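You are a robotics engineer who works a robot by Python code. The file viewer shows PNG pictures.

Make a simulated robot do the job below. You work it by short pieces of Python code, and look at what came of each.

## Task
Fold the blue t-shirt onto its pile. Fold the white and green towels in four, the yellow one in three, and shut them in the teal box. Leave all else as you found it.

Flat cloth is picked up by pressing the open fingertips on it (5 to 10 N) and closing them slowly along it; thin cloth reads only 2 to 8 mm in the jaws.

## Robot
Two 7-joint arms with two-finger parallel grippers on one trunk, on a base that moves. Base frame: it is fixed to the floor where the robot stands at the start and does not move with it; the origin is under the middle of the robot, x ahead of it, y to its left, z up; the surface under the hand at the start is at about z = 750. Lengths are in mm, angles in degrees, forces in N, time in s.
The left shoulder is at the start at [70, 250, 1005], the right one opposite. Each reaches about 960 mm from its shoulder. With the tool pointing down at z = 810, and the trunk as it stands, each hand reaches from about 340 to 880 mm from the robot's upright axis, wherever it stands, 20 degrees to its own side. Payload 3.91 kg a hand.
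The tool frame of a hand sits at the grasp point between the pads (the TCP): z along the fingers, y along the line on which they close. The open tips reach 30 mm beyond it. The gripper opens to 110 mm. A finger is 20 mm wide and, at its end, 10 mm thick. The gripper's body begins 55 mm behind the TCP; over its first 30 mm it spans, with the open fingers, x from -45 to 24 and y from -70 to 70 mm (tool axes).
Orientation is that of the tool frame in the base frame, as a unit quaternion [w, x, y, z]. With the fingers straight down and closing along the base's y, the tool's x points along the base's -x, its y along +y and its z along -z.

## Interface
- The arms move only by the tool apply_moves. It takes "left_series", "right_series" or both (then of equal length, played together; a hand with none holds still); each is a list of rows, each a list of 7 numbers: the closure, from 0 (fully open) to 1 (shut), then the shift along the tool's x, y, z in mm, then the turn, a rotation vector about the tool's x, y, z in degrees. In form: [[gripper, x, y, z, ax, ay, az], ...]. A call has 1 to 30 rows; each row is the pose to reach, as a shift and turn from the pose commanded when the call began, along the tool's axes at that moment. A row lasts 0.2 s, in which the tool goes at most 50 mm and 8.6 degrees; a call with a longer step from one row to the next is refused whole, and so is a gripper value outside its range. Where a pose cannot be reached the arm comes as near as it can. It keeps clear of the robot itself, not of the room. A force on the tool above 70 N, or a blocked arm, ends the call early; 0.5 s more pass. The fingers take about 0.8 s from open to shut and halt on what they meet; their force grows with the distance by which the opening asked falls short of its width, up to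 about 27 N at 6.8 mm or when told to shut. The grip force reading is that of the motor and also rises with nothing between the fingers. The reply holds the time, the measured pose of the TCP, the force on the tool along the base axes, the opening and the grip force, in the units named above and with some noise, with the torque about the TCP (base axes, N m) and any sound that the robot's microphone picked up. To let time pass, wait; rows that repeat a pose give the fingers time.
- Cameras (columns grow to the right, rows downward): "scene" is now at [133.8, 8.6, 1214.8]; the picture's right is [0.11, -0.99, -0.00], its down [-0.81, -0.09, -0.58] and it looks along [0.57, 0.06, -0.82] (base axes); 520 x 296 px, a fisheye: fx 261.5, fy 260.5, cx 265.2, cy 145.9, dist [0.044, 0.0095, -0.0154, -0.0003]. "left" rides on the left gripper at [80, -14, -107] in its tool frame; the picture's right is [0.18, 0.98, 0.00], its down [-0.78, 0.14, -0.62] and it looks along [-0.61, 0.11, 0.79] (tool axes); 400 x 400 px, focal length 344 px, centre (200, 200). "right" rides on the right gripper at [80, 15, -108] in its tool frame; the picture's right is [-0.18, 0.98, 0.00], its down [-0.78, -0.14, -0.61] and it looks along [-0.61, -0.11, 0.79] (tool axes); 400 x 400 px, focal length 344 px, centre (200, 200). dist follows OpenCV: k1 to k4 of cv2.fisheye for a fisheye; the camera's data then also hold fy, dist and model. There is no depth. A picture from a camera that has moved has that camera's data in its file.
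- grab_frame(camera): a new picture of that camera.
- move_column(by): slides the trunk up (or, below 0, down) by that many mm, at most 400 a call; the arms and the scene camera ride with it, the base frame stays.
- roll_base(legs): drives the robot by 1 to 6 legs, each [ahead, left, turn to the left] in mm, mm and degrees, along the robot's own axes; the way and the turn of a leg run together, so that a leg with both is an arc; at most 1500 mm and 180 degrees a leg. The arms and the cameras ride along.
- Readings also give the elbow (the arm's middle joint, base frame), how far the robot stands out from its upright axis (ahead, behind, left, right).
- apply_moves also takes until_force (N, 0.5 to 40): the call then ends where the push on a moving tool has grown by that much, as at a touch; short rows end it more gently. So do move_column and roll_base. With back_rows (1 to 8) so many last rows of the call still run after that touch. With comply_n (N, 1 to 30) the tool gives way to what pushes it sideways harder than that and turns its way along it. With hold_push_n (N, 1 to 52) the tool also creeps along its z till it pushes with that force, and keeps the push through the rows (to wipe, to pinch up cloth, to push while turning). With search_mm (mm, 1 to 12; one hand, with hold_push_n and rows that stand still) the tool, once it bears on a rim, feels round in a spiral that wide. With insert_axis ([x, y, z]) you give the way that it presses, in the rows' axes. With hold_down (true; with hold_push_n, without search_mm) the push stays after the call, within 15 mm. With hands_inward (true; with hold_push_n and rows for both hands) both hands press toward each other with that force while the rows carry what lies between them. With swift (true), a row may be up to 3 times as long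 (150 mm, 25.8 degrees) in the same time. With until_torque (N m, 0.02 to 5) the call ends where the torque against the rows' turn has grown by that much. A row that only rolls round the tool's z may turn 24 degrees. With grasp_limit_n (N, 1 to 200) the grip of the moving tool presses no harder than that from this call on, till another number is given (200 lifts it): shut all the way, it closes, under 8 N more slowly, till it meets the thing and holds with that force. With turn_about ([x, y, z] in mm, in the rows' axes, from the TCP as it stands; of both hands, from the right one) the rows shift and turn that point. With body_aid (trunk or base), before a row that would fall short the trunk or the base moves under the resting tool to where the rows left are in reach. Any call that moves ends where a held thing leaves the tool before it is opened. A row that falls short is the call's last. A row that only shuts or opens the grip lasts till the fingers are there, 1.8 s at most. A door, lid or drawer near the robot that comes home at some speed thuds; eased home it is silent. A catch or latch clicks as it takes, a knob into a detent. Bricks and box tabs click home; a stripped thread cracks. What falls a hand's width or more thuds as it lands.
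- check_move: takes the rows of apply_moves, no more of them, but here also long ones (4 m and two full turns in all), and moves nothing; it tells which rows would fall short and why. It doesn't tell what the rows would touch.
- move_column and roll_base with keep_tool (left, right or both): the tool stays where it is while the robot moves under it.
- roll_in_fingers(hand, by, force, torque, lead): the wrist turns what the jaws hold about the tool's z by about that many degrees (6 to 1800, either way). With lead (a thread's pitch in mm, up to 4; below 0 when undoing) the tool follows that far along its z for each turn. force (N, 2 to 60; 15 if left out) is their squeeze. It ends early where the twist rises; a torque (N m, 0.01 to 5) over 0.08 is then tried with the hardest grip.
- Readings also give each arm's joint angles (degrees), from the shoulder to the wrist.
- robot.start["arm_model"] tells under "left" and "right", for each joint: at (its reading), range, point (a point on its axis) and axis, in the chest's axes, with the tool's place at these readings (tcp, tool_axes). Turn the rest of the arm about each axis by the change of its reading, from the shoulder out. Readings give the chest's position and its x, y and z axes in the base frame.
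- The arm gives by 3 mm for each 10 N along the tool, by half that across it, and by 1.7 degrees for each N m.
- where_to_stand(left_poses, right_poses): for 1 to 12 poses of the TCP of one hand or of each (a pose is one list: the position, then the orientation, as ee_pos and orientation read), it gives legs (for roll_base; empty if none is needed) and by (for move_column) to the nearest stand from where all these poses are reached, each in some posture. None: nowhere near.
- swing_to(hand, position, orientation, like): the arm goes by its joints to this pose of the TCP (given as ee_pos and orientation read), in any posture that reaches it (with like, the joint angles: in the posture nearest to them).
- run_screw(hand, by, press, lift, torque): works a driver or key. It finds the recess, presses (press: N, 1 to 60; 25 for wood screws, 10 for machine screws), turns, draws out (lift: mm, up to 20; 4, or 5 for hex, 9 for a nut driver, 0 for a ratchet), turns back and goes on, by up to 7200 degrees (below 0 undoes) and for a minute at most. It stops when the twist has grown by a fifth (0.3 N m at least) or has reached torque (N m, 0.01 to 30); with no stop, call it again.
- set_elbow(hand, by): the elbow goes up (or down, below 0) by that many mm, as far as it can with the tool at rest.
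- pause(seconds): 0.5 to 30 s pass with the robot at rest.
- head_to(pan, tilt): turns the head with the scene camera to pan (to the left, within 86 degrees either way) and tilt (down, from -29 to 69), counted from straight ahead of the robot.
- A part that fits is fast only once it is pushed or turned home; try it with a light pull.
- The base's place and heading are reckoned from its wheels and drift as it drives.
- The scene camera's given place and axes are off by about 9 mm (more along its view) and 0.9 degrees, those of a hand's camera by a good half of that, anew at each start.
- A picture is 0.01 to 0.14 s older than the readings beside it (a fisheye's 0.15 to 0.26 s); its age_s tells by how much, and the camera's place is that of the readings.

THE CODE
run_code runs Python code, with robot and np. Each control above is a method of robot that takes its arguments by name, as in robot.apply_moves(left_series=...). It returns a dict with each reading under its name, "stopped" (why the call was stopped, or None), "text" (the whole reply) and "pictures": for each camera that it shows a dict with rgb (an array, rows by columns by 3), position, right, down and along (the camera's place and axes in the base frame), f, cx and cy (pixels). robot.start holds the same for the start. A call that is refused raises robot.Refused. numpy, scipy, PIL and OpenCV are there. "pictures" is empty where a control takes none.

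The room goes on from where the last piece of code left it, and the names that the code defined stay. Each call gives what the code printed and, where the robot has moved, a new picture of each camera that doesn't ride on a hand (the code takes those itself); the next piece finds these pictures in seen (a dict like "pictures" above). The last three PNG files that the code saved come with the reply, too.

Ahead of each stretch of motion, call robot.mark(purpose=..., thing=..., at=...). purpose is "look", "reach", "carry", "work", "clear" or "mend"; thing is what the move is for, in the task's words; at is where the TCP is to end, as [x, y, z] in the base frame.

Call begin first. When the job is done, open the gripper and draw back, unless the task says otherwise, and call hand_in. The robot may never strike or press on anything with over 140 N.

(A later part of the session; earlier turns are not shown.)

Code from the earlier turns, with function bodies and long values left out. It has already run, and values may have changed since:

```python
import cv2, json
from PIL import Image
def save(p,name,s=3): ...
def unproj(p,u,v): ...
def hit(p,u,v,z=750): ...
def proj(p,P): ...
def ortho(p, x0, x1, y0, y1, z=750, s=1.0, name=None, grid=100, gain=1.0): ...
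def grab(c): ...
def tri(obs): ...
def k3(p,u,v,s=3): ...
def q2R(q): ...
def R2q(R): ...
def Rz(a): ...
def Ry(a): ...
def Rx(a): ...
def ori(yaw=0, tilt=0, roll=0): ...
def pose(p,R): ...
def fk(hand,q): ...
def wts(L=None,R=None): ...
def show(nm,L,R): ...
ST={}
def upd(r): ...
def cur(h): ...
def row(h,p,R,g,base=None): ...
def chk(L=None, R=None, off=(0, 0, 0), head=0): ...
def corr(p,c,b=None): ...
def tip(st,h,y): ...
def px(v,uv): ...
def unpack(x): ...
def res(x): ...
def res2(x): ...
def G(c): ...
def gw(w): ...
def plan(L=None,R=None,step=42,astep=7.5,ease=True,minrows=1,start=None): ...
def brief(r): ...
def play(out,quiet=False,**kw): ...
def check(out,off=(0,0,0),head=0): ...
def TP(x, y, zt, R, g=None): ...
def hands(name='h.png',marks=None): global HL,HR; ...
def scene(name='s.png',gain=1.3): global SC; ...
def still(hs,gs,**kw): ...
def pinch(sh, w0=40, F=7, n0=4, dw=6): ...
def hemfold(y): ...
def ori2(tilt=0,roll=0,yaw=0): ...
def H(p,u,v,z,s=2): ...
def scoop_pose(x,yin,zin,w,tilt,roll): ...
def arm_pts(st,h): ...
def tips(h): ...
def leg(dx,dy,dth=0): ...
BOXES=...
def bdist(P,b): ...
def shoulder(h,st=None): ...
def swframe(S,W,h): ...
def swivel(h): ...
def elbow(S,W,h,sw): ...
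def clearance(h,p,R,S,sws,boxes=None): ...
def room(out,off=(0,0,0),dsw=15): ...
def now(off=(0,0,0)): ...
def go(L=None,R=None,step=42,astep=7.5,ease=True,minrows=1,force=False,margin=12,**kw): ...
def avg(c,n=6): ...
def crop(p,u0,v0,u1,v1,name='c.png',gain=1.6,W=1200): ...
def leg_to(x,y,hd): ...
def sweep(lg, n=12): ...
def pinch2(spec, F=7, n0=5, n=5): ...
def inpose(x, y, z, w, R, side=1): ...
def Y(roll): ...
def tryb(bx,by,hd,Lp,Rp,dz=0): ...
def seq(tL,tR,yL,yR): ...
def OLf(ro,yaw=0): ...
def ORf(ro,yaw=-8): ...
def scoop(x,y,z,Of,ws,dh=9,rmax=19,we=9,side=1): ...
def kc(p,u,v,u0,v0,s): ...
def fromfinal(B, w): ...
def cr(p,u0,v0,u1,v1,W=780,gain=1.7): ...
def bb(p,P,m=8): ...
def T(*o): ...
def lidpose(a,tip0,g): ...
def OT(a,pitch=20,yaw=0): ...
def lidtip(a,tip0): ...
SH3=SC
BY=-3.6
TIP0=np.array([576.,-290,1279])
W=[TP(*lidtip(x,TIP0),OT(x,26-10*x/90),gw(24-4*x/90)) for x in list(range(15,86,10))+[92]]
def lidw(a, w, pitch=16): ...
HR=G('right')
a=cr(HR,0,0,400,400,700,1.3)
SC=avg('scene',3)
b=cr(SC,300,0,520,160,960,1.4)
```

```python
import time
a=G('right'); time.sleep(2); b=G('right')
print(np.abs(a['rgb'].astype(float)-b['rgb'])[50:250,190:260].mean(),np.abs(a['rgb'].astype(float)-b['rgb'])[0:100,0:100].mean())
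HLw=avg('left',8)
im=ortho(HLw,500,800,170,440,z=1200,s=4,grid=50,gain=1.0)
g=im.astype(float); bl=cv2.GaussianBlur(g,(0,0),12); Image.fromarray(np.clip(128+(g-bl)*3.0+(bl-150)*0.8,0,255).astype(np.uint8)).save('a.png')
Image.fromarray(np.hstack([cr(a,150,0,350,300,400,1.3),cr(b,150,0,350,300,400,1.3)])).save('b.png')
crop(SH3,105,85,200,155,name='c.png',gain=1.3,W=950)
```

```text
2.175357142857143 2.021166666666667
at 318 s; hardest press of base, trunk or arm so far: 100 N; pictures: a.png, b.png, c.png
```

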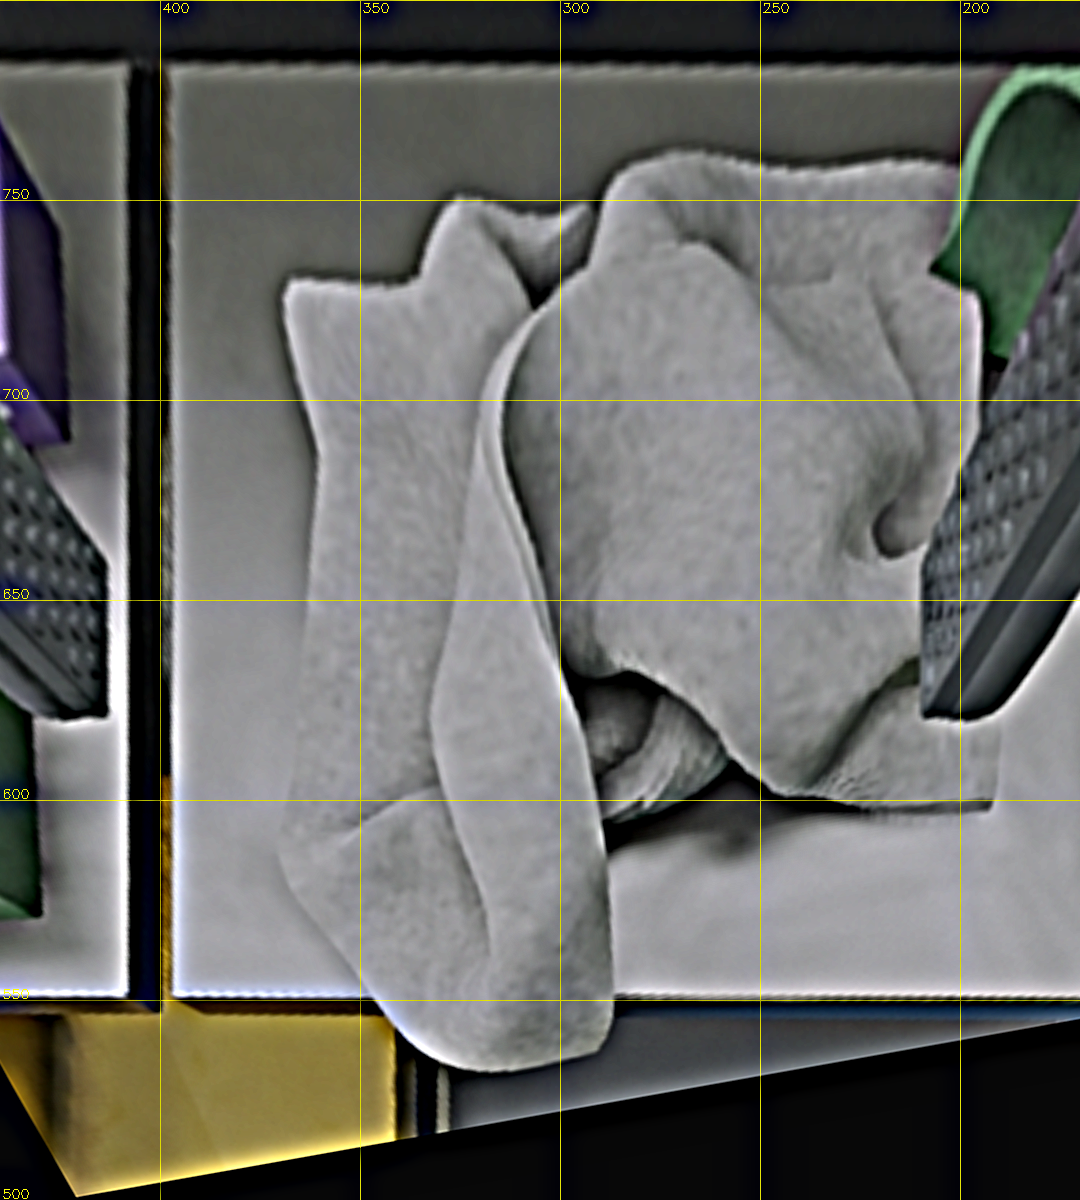

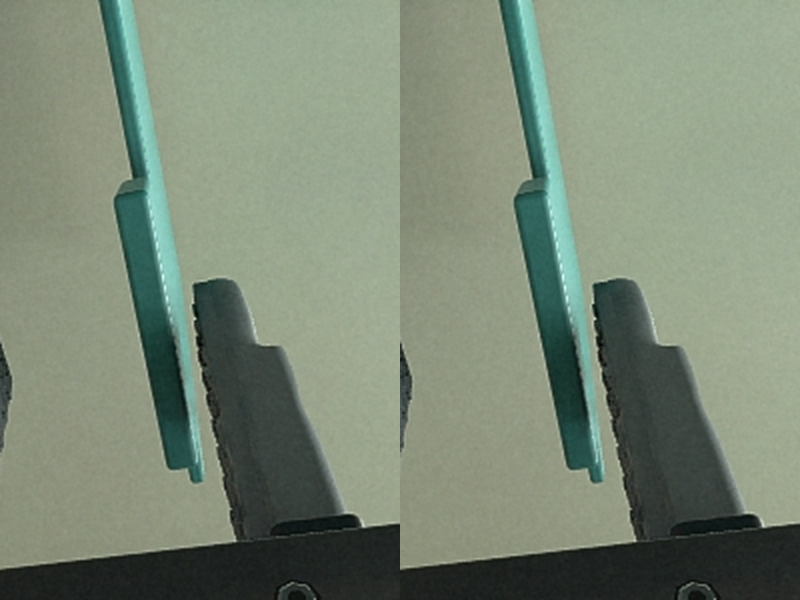

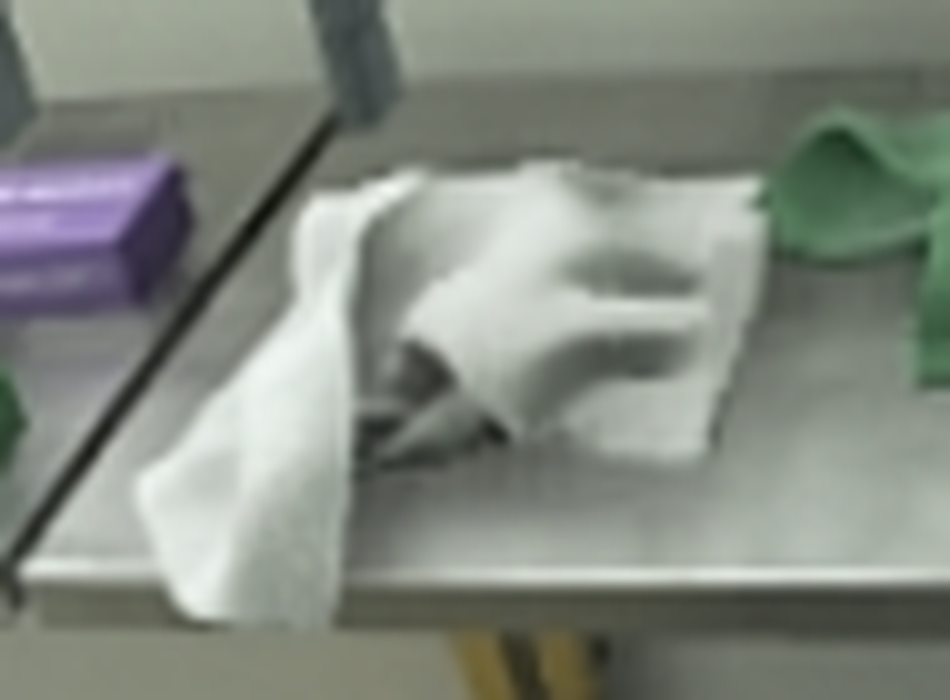

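```python
LID_OPEN_POSE=(cur('right')[0].copy(),cur('right')[1].copy()); LID_BASE=list(ST['robot x, y, heading'])
BOXES['lid']=((548,-625,1270),(815,-552,1612)); BOXES['box']=((572,-578,1185),(815,-238,1286))
b0=np.array(ST['robot x, y, heading'])
def YL(t=15,ro=6,yaw=-90): return ori(yaw,t,ro)
def YR(t=15,ro=6,yaw=-90): return ori(yaw,-t,ro)
B=(-15,100,10)
Lp=[TP(700,350,1300,YL()),TP(718,355,1195,YL())]; Rp=[TP(720,215,1300,YR()),TP(750,222,1195,YR())]
print(tryb(*B,Lp,Rp))
p,Rr=cur('right')
R=[(p-Rr[:,2]*55+np.array([0,3,0]),Rr,gw(44)),TP(470,-430,1450,ori(-40,35,0),gw(60)),fromfinal(B,TP(690,195,1330,YR(),gw(80)))]
out=plan(None,R); print(len(out['right']),check(out),[clearance('right',e[0],e[1],shoulder('right'),(0,15)) for e in out['right']])
```

```text
every row is in reach
20 every row is in reach [(86, 'hand/lid'), (113, 'hand/lid'), (109, 'hand/lid'), (109, 'hand/lid'), (109, 'hand/lid'), (113, 'hand/lid'), (125, 'hand/lid'), (142, 'hand/lid'), (156, 'hand/lid'), (174, 'hand/lid'), (193, 'hand/lid'), (211, 'hand/lid'), (202, 'hand/box'), (193, 'hand/box'), (186, 'hand/box'), (171, 'hand/box'), (157, 'hand/box'), (149, 'hand/box'), (146, 'hand/box'), (147, 'hand/box')]
at 318 s; hardest press of base, trunk or arm so far: 100 N; pictures: scene
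```

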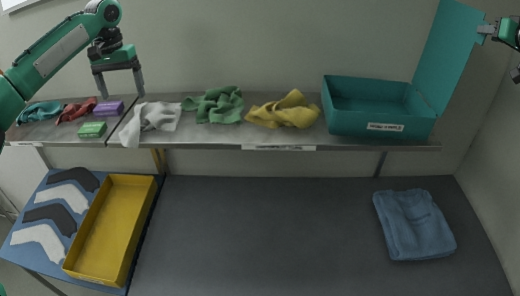

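```python
robot.mark(purpose='clear',thing='teal box',at=[470,-600,1570])
robot.mark(purpose='reach',thing='white towel',at=[690,195,1358])
r=go(None,R,quiet=True); HRy=avg('right',4)
SC=avg('scene',4); SH4=SC
lg=leg_to(*B); print(sweep(lg))
r=upd(robot.roll_base(legs=[lg],keep_tool='left')); brief(r)
HL=avg('left',4);HR=avg('right',4); HRw=HR
Image.fromarray(np.hstack([cr(HRy,0,0,400,400,800,1.0),cr(HR,0,0,400,400,800,1.0)])).save('h.png')
SC=avg('scene',6); save({'rgb':np.clip(SC['rgb']*1.2,0,255)},'s.png'); SH5=SC
save({'rgb':np.clip(SH4['rgb']*1.2,0,255)},'a.png')
```

```text
({'left': (144, 'hand/wall'), 'right': (86, 'hand/wall')}, 325)
t=327.8 stop=None
 left p=[563.2, 294.3, 1364.4] F=[-0.1, -0.5, 0.0] w=100.1 gf=0.1 q=[99, 27, -80, 92, 99, -104, 56] elb=[343, 580, 1463]
 right p=[691.3, 179.4, 1357.4] F=[-0.2, 0.3, 0.4] w=79.0 gf=0.1 q=[112, 19, -104, 74, -67, 74, -27] elb=[473, -187, 1538]
 chest [-4.7, 99.2, 1399.6] base [-12.5, 99.0, 9.7]
 hardest press of base, trunk or arm so far: 100 N | stops so far: 1
at 328 s; hardest press of base, trunk or arm so far: 100 N; pictures: scene, h.png, s.png, a.png
```

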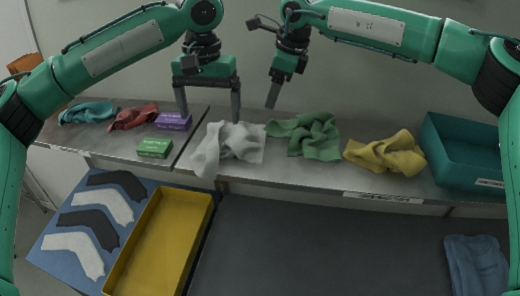

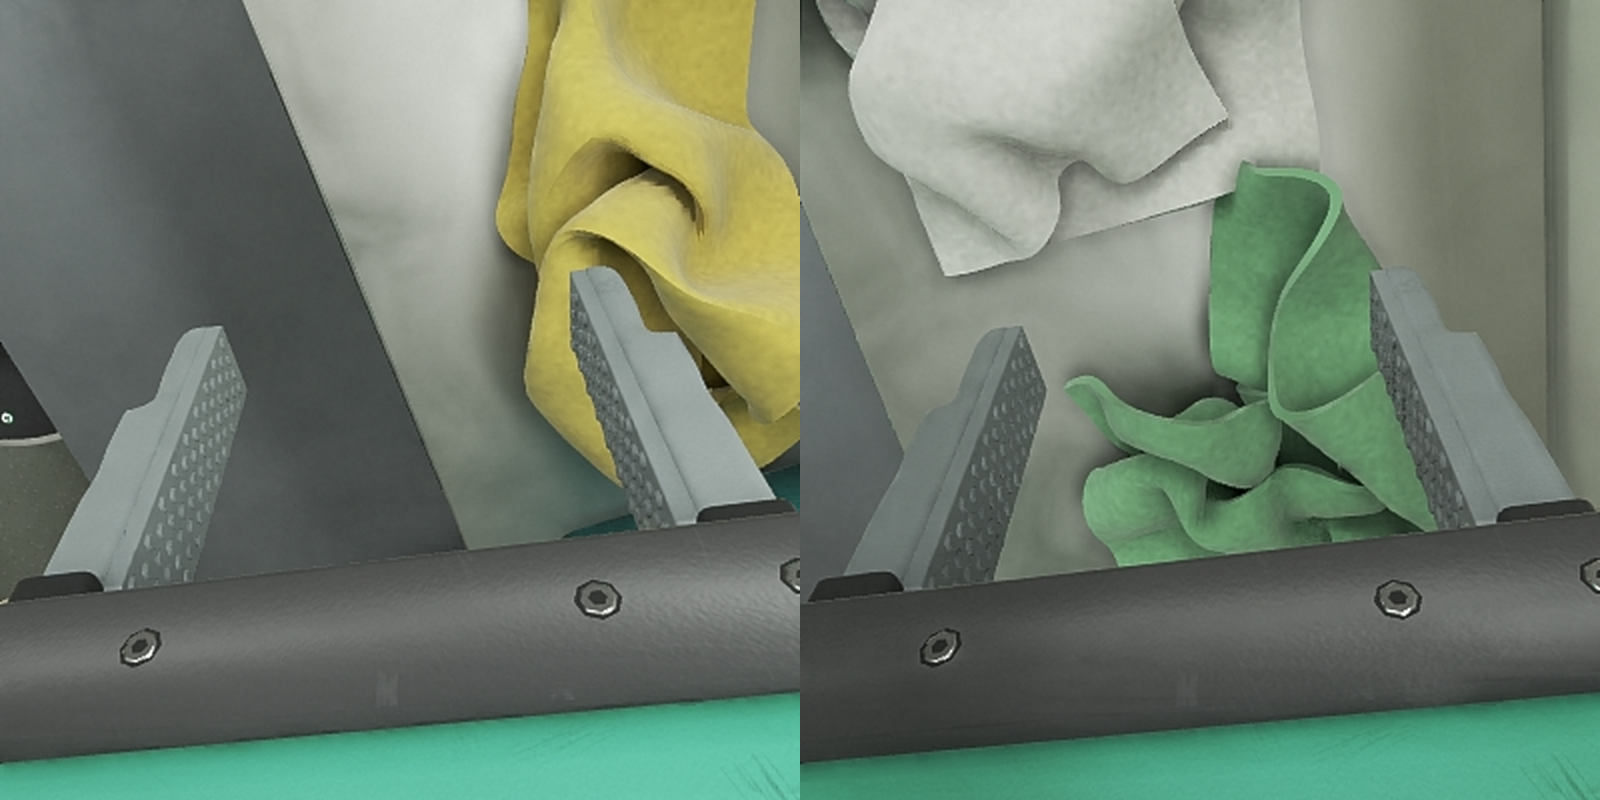

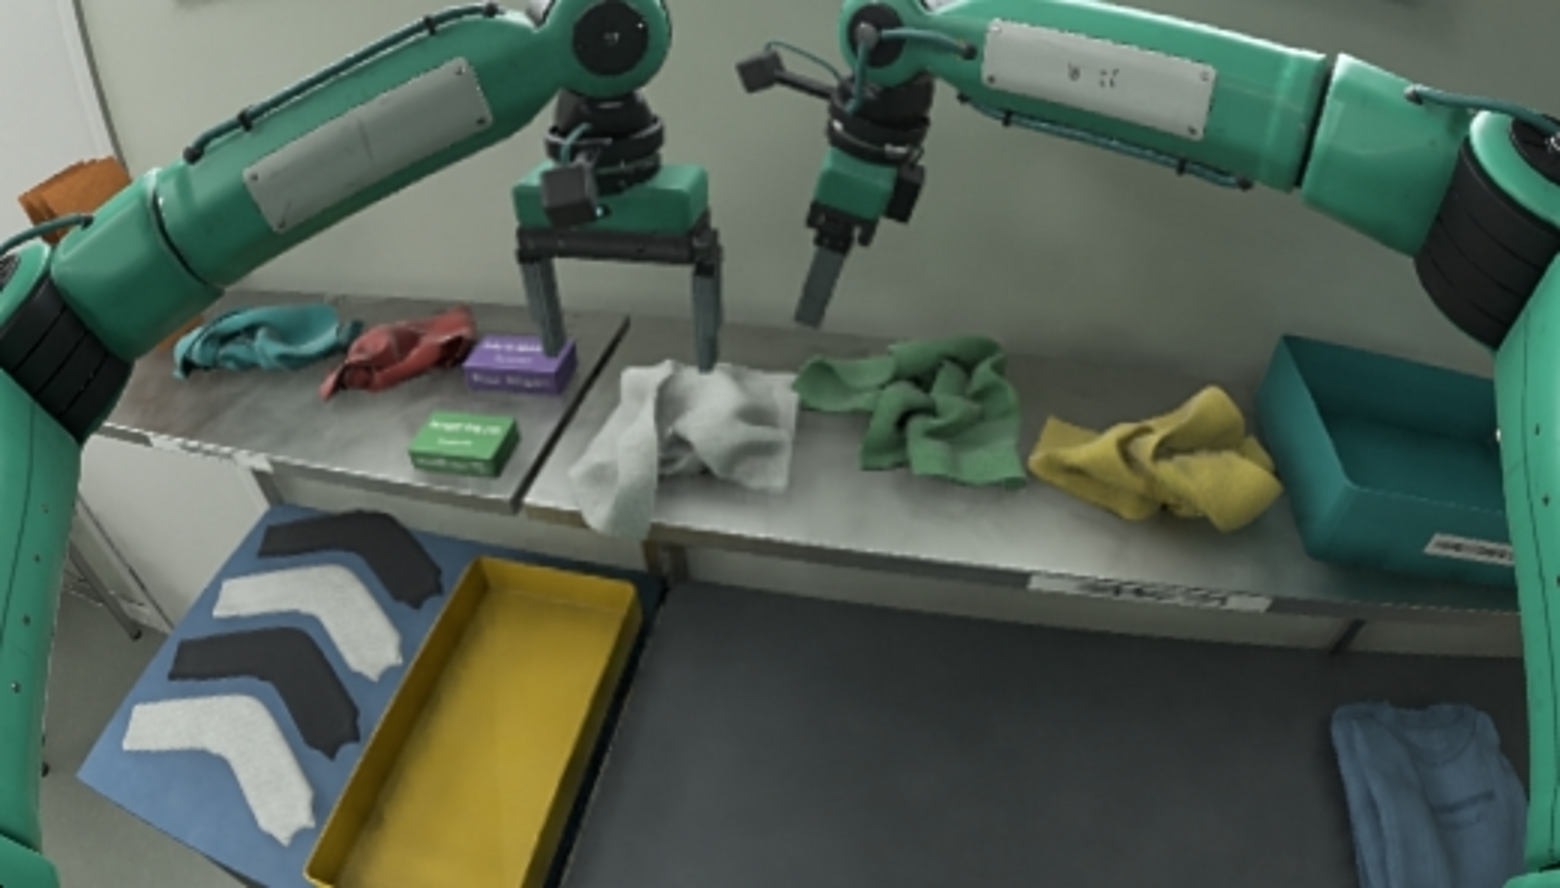

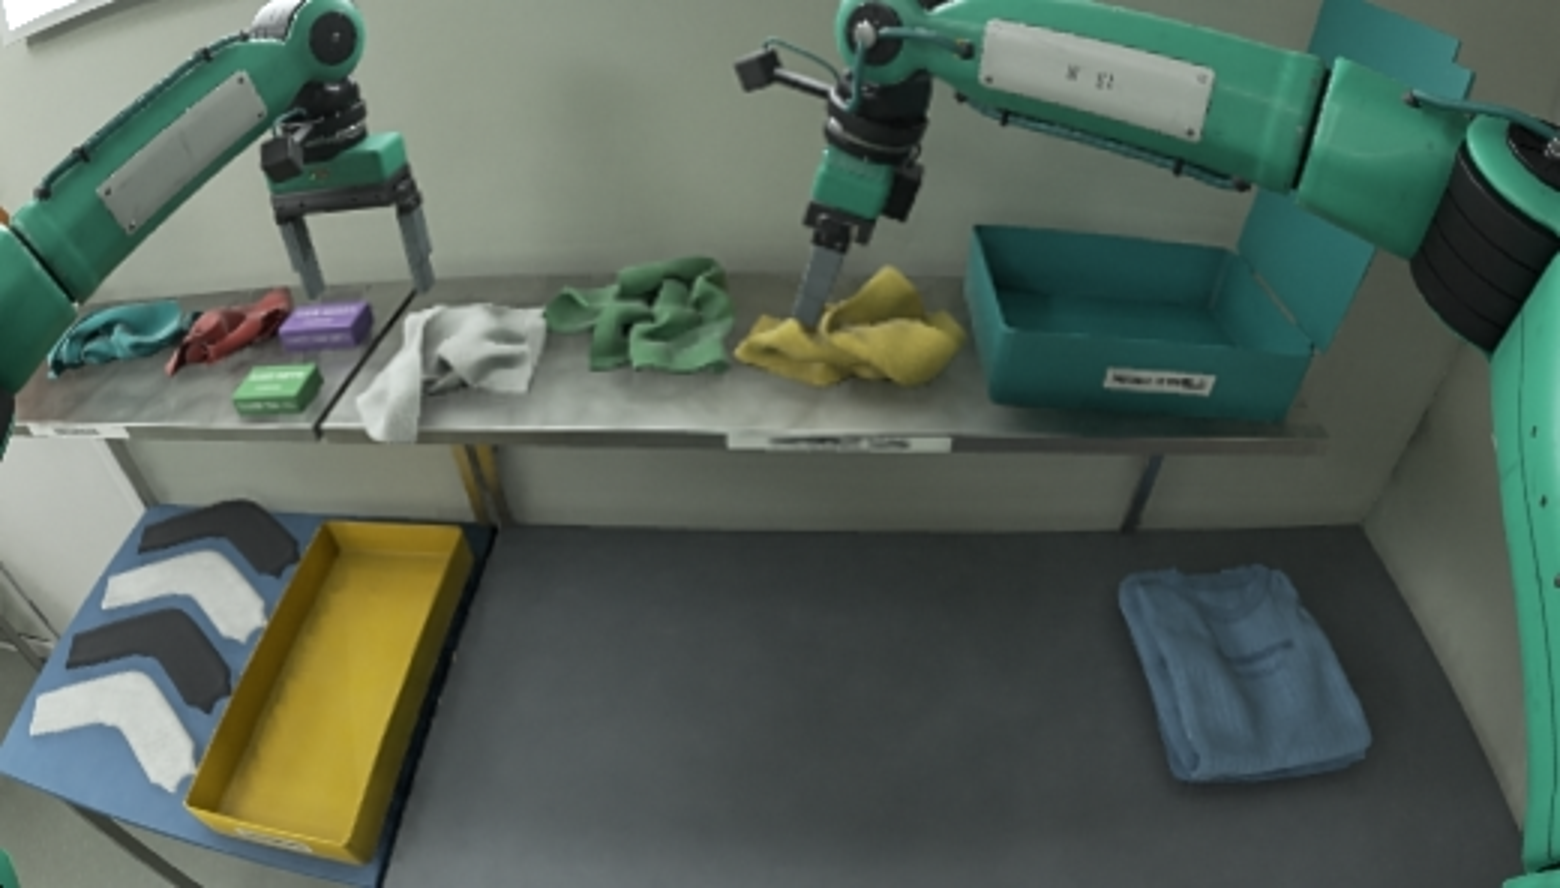

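```python
def enh(im,k=2.5,sg=10):
    g=np.asarray(im,float); bl=cv2.GaussianBlur(g,(0,0),sg); return np.clip(140+(g-bl)*k+(bl-bl.mean())*0.8,0,255).astype(np.uint8)
HLw=avg('left',10); HRw=avg('right',10)
Image.fromarray(enh(cr(HLw,40,0,320,280,1120,1.0))).save('a.png')
Image.fromarray(enh(cr(HRw,0,0,320,200,1280,1.0))).save('b.png')
Image.fromarray(enh(cr(SH5,180,105,290,185,1100,1.0),1.8,20)).save('c.png')
```

```text
at 328 s; hardest press of base, trunk or arm so far: 100 N; pictures: a.png, b.png, c.png
```

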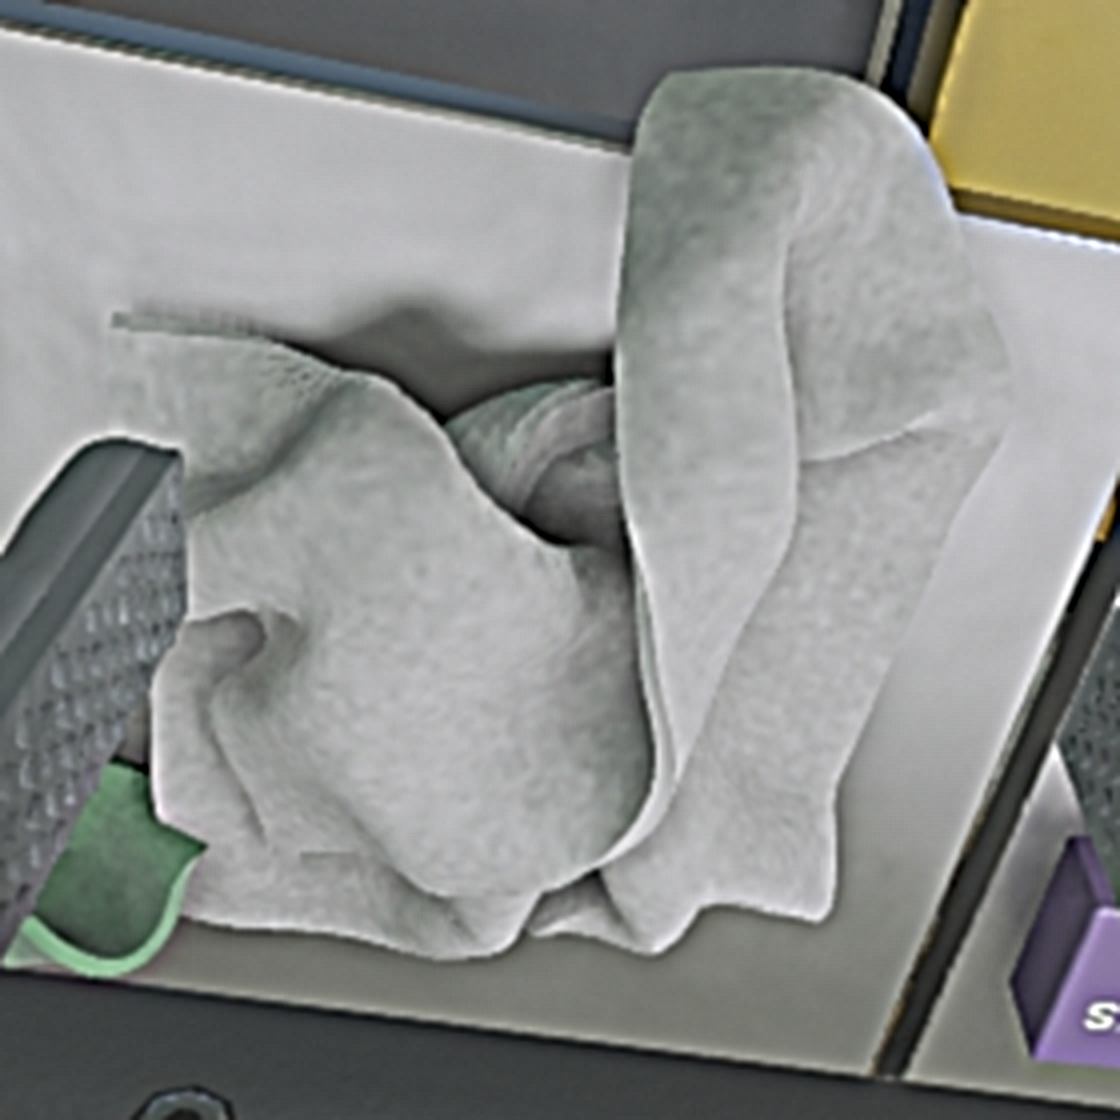

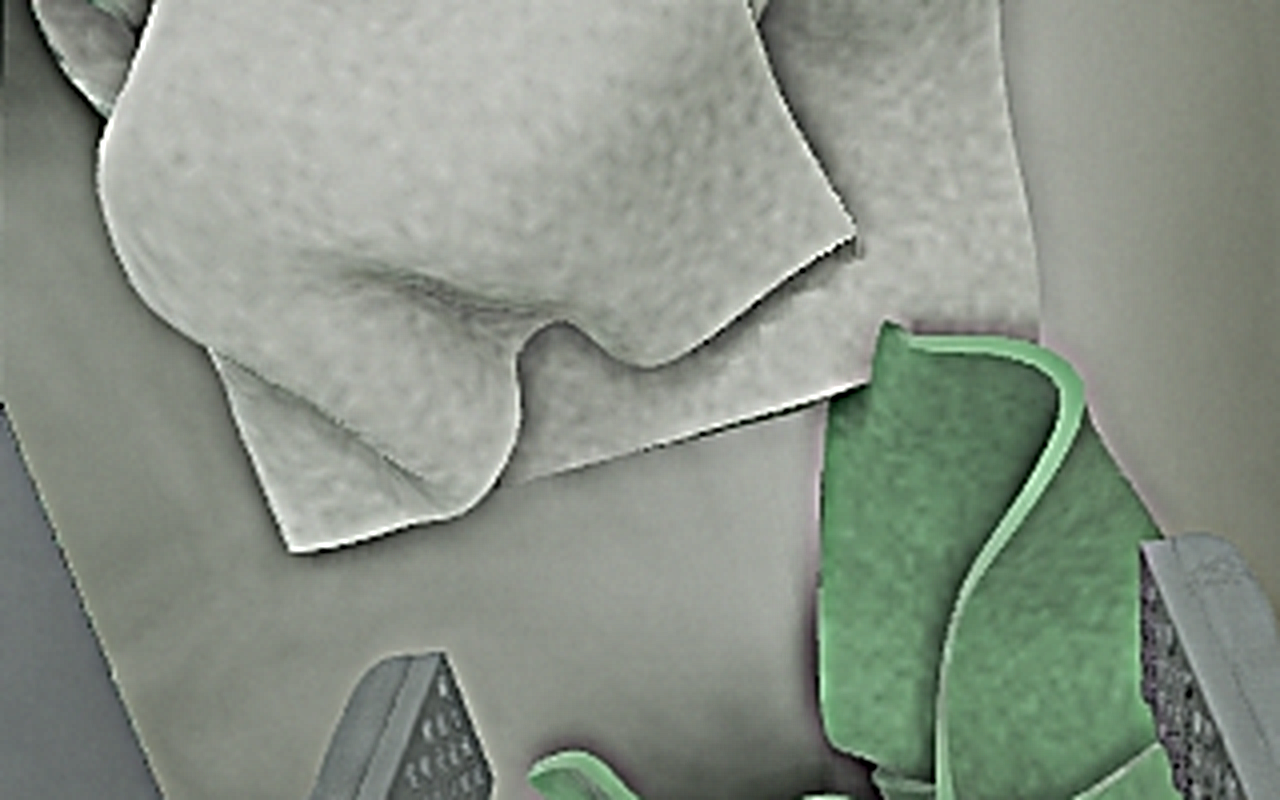

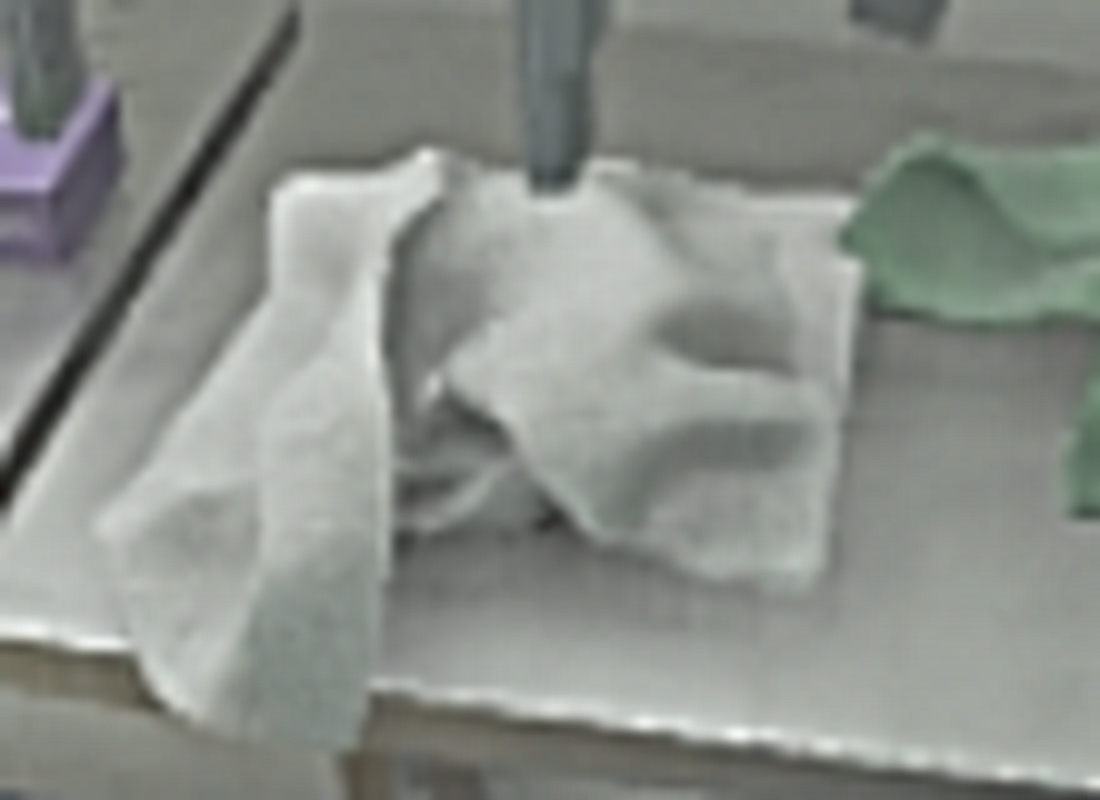

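```python
print('C1',T((HLw,246.25,229.5),(SH5,208,123.5)))
print('C3',T((HLw,106.25,209.5),(HRw,214.25,58.75)))
print('green tip',T((HLw,91.25,211.25),(HRw,222,80.5)),T((HRw,222,80.5),(SH5,264.3,129)))
print('near right',T((HLw,68,79.5),(HRw,72.5,137.5)))
print('green loop',T((HLw,40+120/4,968/4),(HRw,1075/4,385/4)))
a=ortho(HRw,660,850,150,300,z=1192,s=5,grid=10,gain=0.9); b=ortho(HLw,660,850,250,400,z=1195,s=5,grid=10,gain=0.9)
Image.fromarray(np.hstack([b,a])).save('a.png')
print(hit(HRw,(1545-800)/2,50,1189).round(),hit(HRw,(1548-800)/2,180,1189).round())
```

```text
C1 (array([ 703. ,  363.9, 1223.5]), [2.5, 2.5])
C3 (array([ 720.8,  226.8, 1204.6]), [2.1, 2.1])
green tip (array([ 723.8,  211.5, 1206.4]), [1.0, 1.0]) (array([ 723.9,  212.6, 1207.7]), [0.0, 0.0])
near right (array([ 597. ,  193.7, 1199.3]), [0.4, 0.4])
green loop (array([ 754. ,  194.5, 1222.7]), [1.4, 1.4])
[ 849.  208. 1189.] [ 849.   95. 1189.]
at 328 s; hardest press of base, trunk or arm so far: 100 N; pictures: a.png
```

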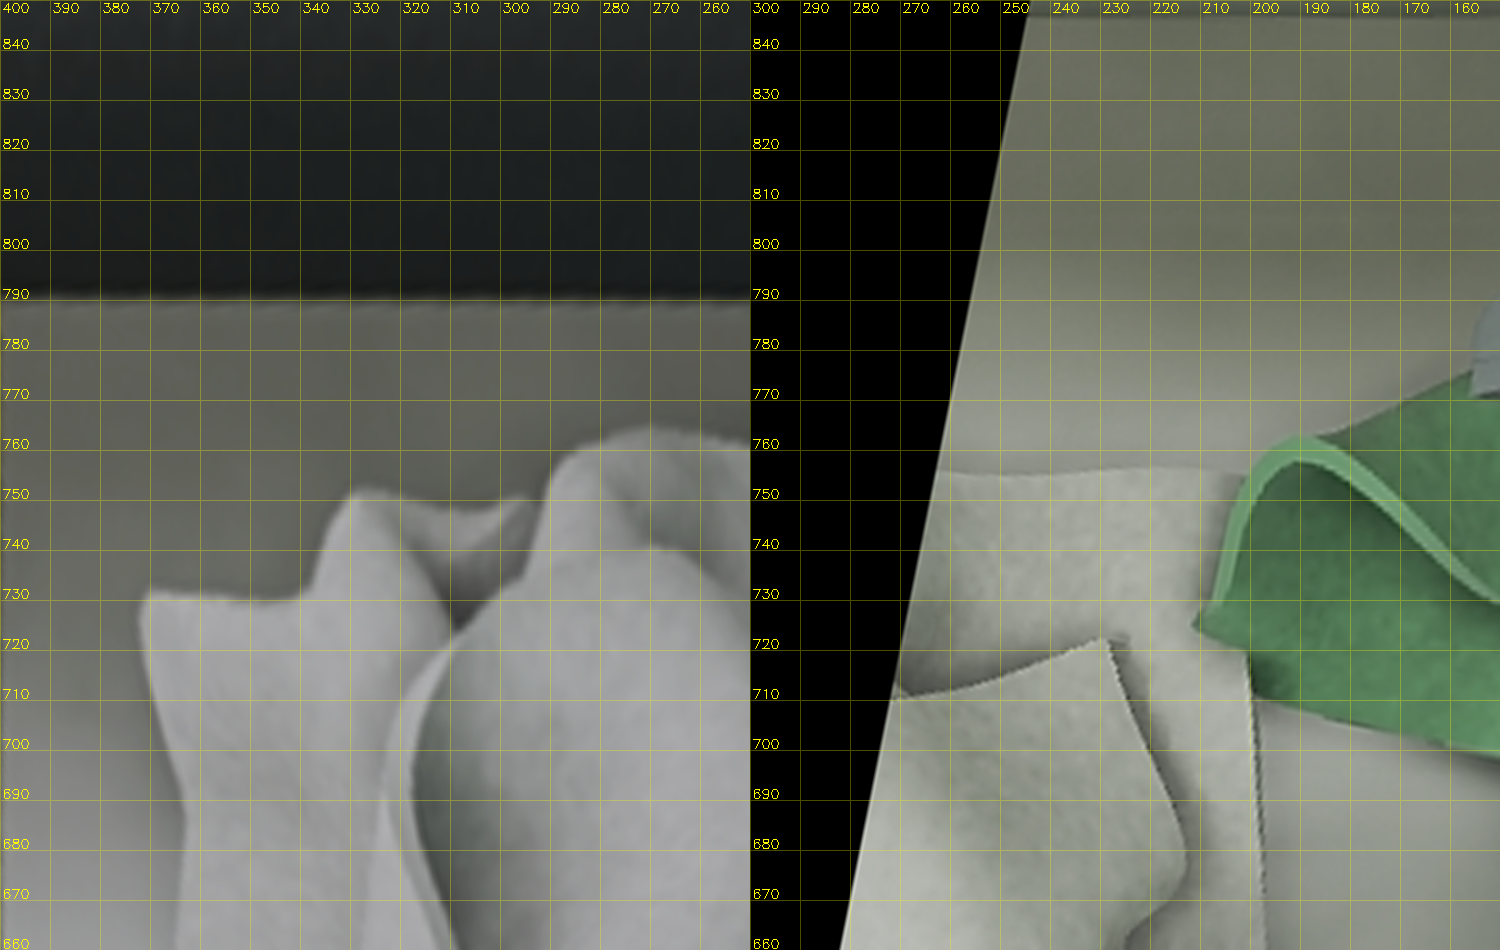

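```python
robot.mark(purpose='reach',thing='white towel',at=[705,352,1235])
L=[TP(630,335,1325,ori(-45,5,3),gw(70)),TP(706,345,1280,YL(10),gw(56))]
R=[TP(720,205,1305,YR(12),gw(55)),inpose(736,222,1250,32,YR(10))]
r=go(L,R)
HL=avg('left',6); HR=avg('right',4); HLw2=HL
Image.fromarray(np.hstack([enh(cr(HL,0,0,400,400,800,1.0),1.8),enh(cr(HR,0,0,400,400,800,1.0),1.8)])).save('h.png')
```

```text
t=331.7 stop=None
 left p=[702.8, 349.3, 1307.9] F=[-0.6, -0.1, 0.0] w=57.1 gf=0.0 q=[92, 24, -78, 66, 92, -92, -56] elb=[361, 560, 1418]
 right p=[717.5, 217.7, 1276.7] F=[-0.2, 0.3, 0.3] w=31.7 gf=0.0 q=[105, 10, -107, 64, -71, 72, -30] elb=[488, -126, 1498]
 chest [-3.9, 100.1, 1400.2] base [-12.6, 98.9, 9.7]
 left joints allow a turn about the tool's z of: [110.0, -230.0] | right joints allow a turn about the tool's z of: [220.0, -140.0] | hardest press of base, trunk or arm so far: 100 N | stops so far: 1
at 332 s; hardest press of base, trunk or arm so far: 100 N; pictures: scene, h.png
```

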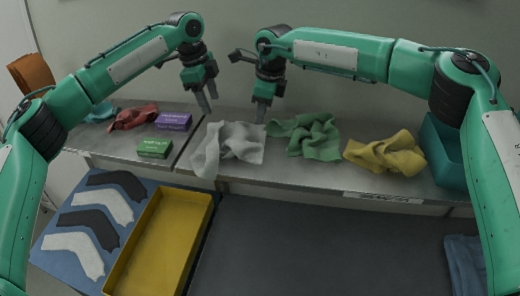

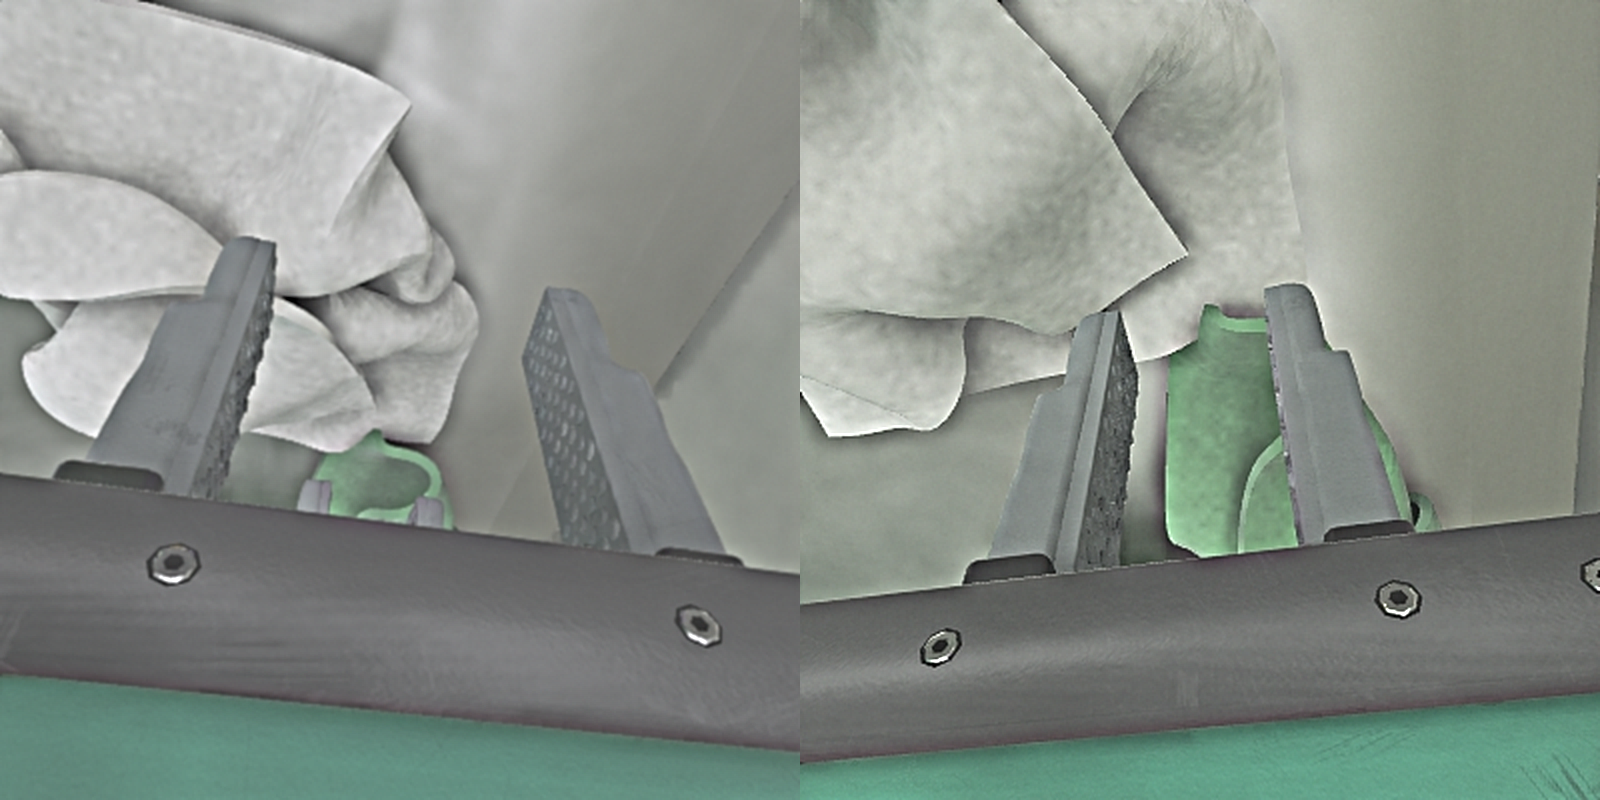

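```python
print('C1',T((HLw,246.25,229.5),(HLw2,205,52.5)),T((HLw,246.25,229.5),(HLw2,205,52.5),(SH5,208,123.5)))
print('kink',T((HLw,40+700/4,910/4),(HLw2,389/2,150/2)))
print('pleat',T((HLw,40+655/4,952/4),(HLw2,432/2,230/2)))
print('left edge kink',T((HLw,40+835/4,780/4),(HLw2,330/2,60/2)))
print('C2',hit(HLw2,430/2,442/2,1192).round(),'C3',T((HLw2,376/2,405/2),(HR,388/2,255/2)))
Image.fromarray(enh(cr(HLw2,100,0,260,160,1120,1.0),2.5)).save('a.png')
```

```text
C1 (array([ 706.8,  361.6, 1222.7]), [1.3, 1.3]) (array([ 705.3,  363.4, 1223.1]), [1.3, 3.3, 4.1])
kink (array([ 710.4,  337.2, 1213.4]), [6.0, 6.0])
pleat (array([ 722.3,  324.1, 1223.5]), [0.8, 0.8])
left edge kink (array([ 685.5,  359.7, 1197.1]), [3.0, 3.0])
C2 [ 757.  181. 1192.] C3 (array([ 721.4,  231.3, 1212.9]), [0.5, 0.5])
at 332 s; hardest press of base, trunk or arm so far: 100 N; pictures: a.png
```

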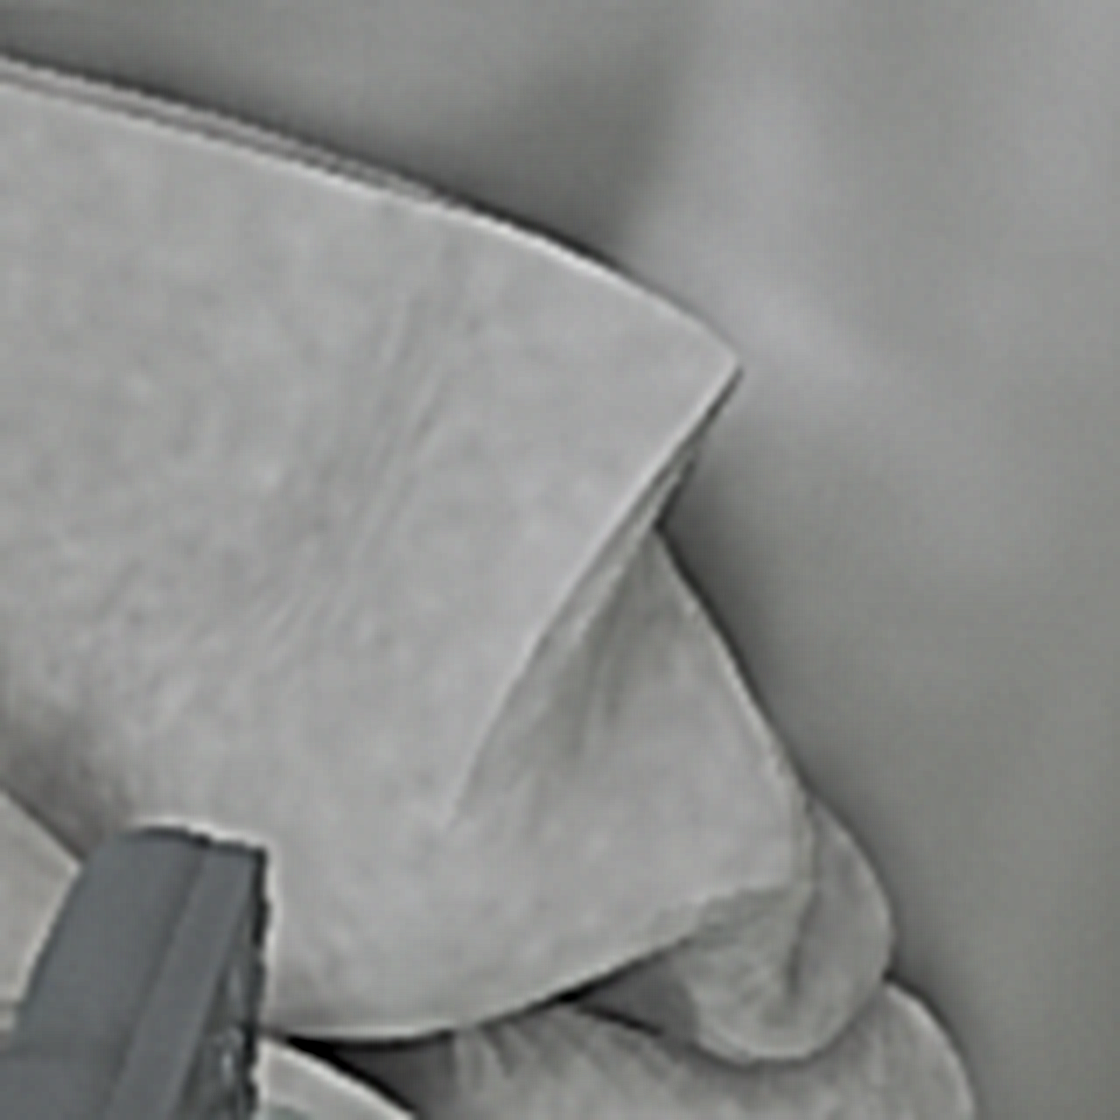

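```python
PLw=TP(704,351,1203,YL(10,0),gw(42)); PRw=inpose(736,221,1199,32,YR(10,-3),-1)
up=np.array([0,0,36.])
r=go([(PLw[0]+up,PLw[1],PLw[2]),PLw],[(PRw[0]+up,PRw[1],PRw[2]),PRw],step=28)
HL=avg('left',3); HR=avg('right',3)
def hs(name='h.png',g=1.0,k=1.5):
    global HL,HR
    HL=avg('left',3); HR=avg('right',3)
    Image.fromarray(np.hstack([enh(cr(HL,0,0,400,400,800,g),k),enh(cr(HR,0,0,400,400,800,g),k)])).save(name)
hs()
```

```text
Traceback (most recent call last):
  File "code116", line 3, in <module>
    r=go([(PLw[0]+up,PLw[1],PLw[2]),PLw],[(PRw[0]+up,PRw[1],PRw[2]),PRw],step=28)
  File "code49", line 35, in go
    if min(v[0] for v in rm.values())<margin: raise RuntimeError('room '+str(rm))
                                              ^^^^^^^^^^^^^^^^^^^^^^^^^^^^^^^^^^^
RuntimeError: room {'left': (64, 'hand/wall', 1), 'right': (8, 'hand/wall', 1)}
at 332 s; hardest press of base, trunk or arm so far: 100 N; pictures: scene
```

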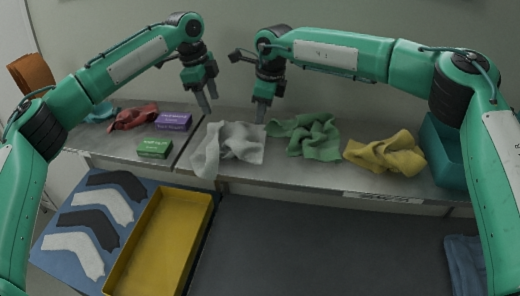

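```python
r=go([(PLw[0]+up,PLw[1],PLw[2]),PLw],[(PRw[0]+up,PRw[1],PRw[2]),PRw],step=28,margin=5)
def hs(name='h.png',g=1.0,k=1.5):
    global HL,HR
    HL=avg('left',3); HR=avg('right',3)
    Image.fromarray(np.hstack([enh(cr(HL,0,0,400,400,800,g),k),enh(cr(HR,0,0,400,400,800,g),k)])).save(name)
hs()
```

```text
t=333.0 stop=None
 left p=[703.7, 356.4, 1232.0] F=[-0.3, -0.5, -0.2] w=42.0 gf=0.1 q=[87, 22, -80, 62, 92, -91, -60] elb=[367, 550, 1385]
 right p=[753.0, 216.9, 1228.0] F=[-0.7, -0.5, 4.1] w=31.9 gf=0.4 q=[97, 4, -105, 44, -65, 80, -44] elb=[494, -79, 1444]
 chest [-4.5, 100.1, 1400.3] base [-12.6, 98.9, 9.7]
 left joints allow a turn about the tool's z of: [110.0, -230.0] | right joints allow a turn about the tool's z of: [230.0, -120.0] | hardest press of base, trunk or arm so far: 100 N | stops so far: 1
at 333 s; hardest press of base, trunk or arm so far: 100 N; pictures: scene, h.png
```

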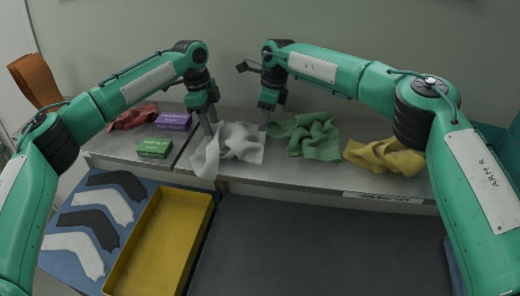

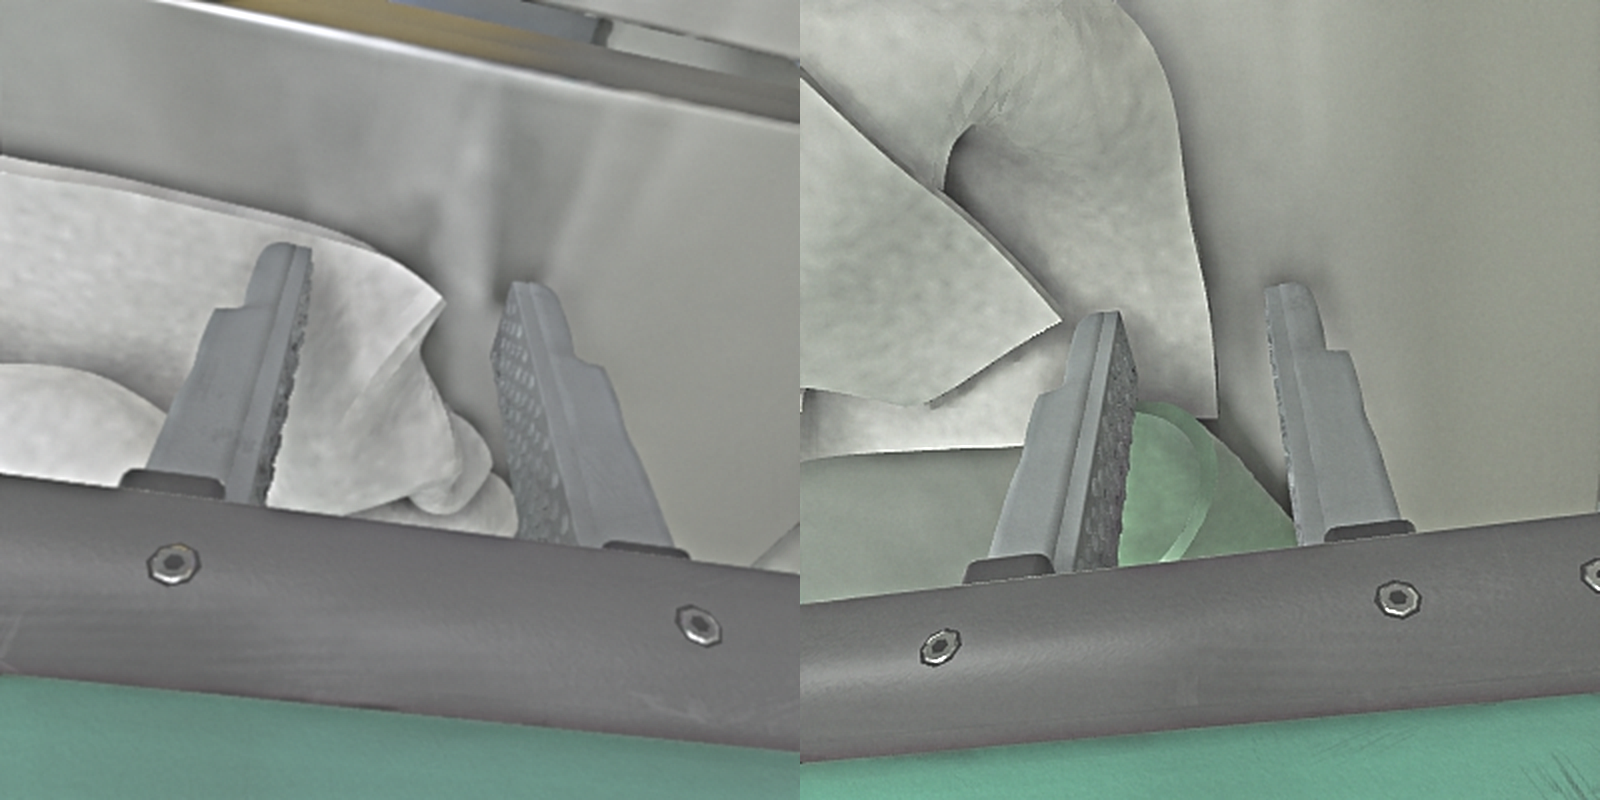

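```python
r=pinch2({'right':(32,-1,3)},F=7,n0=1,n=3)
r=go([TP(705,351,1201,YL(10,0),1.0)],None,minrows=4,ease=False)
hs()
```

```text
t=334.5 stop=None
 left p=[704.2, 356.1, 1231.8] F=[-0.6, -0.2, -0.1] w=42.0 gf=0.1 q=[87, 22, -80, 62, 92, -91, -60] elb=[367, 550, 1385]
 right p=[739.7, 216.8, 1228.7] F=[1.5, 0.3, 6.3] w=3.6 gf=7.5 q=[98, 6, -105, 49, -66, 78, -41] elb=[495, -92, 1449]
 chest [-4.1, 99.8, 1400.2] base [-12.6, 98.9, 9.7]
 left_mean force: [-0.59, -0.32, -0.02] | right_mean force: [1.3, 0.08, 6.58] | right joints allow a turn about the tool's z of: [220.0, -130.0] | hardest press of base, trunk or arm so far: 100 N | stops so far: 1
t=335.6 stop=None
 left p=[704.3, 356.1, 1230.2] F=[-1.0, 0.3, 1.3] w=5.8 gf=14.4 q=[87, 22, -80, 62, 92, -91, -60] elb=[367, 550, 1383]
 right p=[739.5, 216.8, 1228.7] F=[1.4, 0.1, 6.1] w=3.6 gf=6.9 q=[98, 6, -105, 49, -66, 78, -41] elb=[495, -92, 1449]
 chest [-4.4, 100.0, 1400.2] base [-12.6, 98.9, 9.7]
 left joints allow a turn about the tool's z of: [110.0, -230.0] | hardest press of base, trunk or arm so far: 100 N | stops so far: 1
at 336 s; hardest press of base, trunk or arm so far: 100 N; pictures: scene, h.png
```

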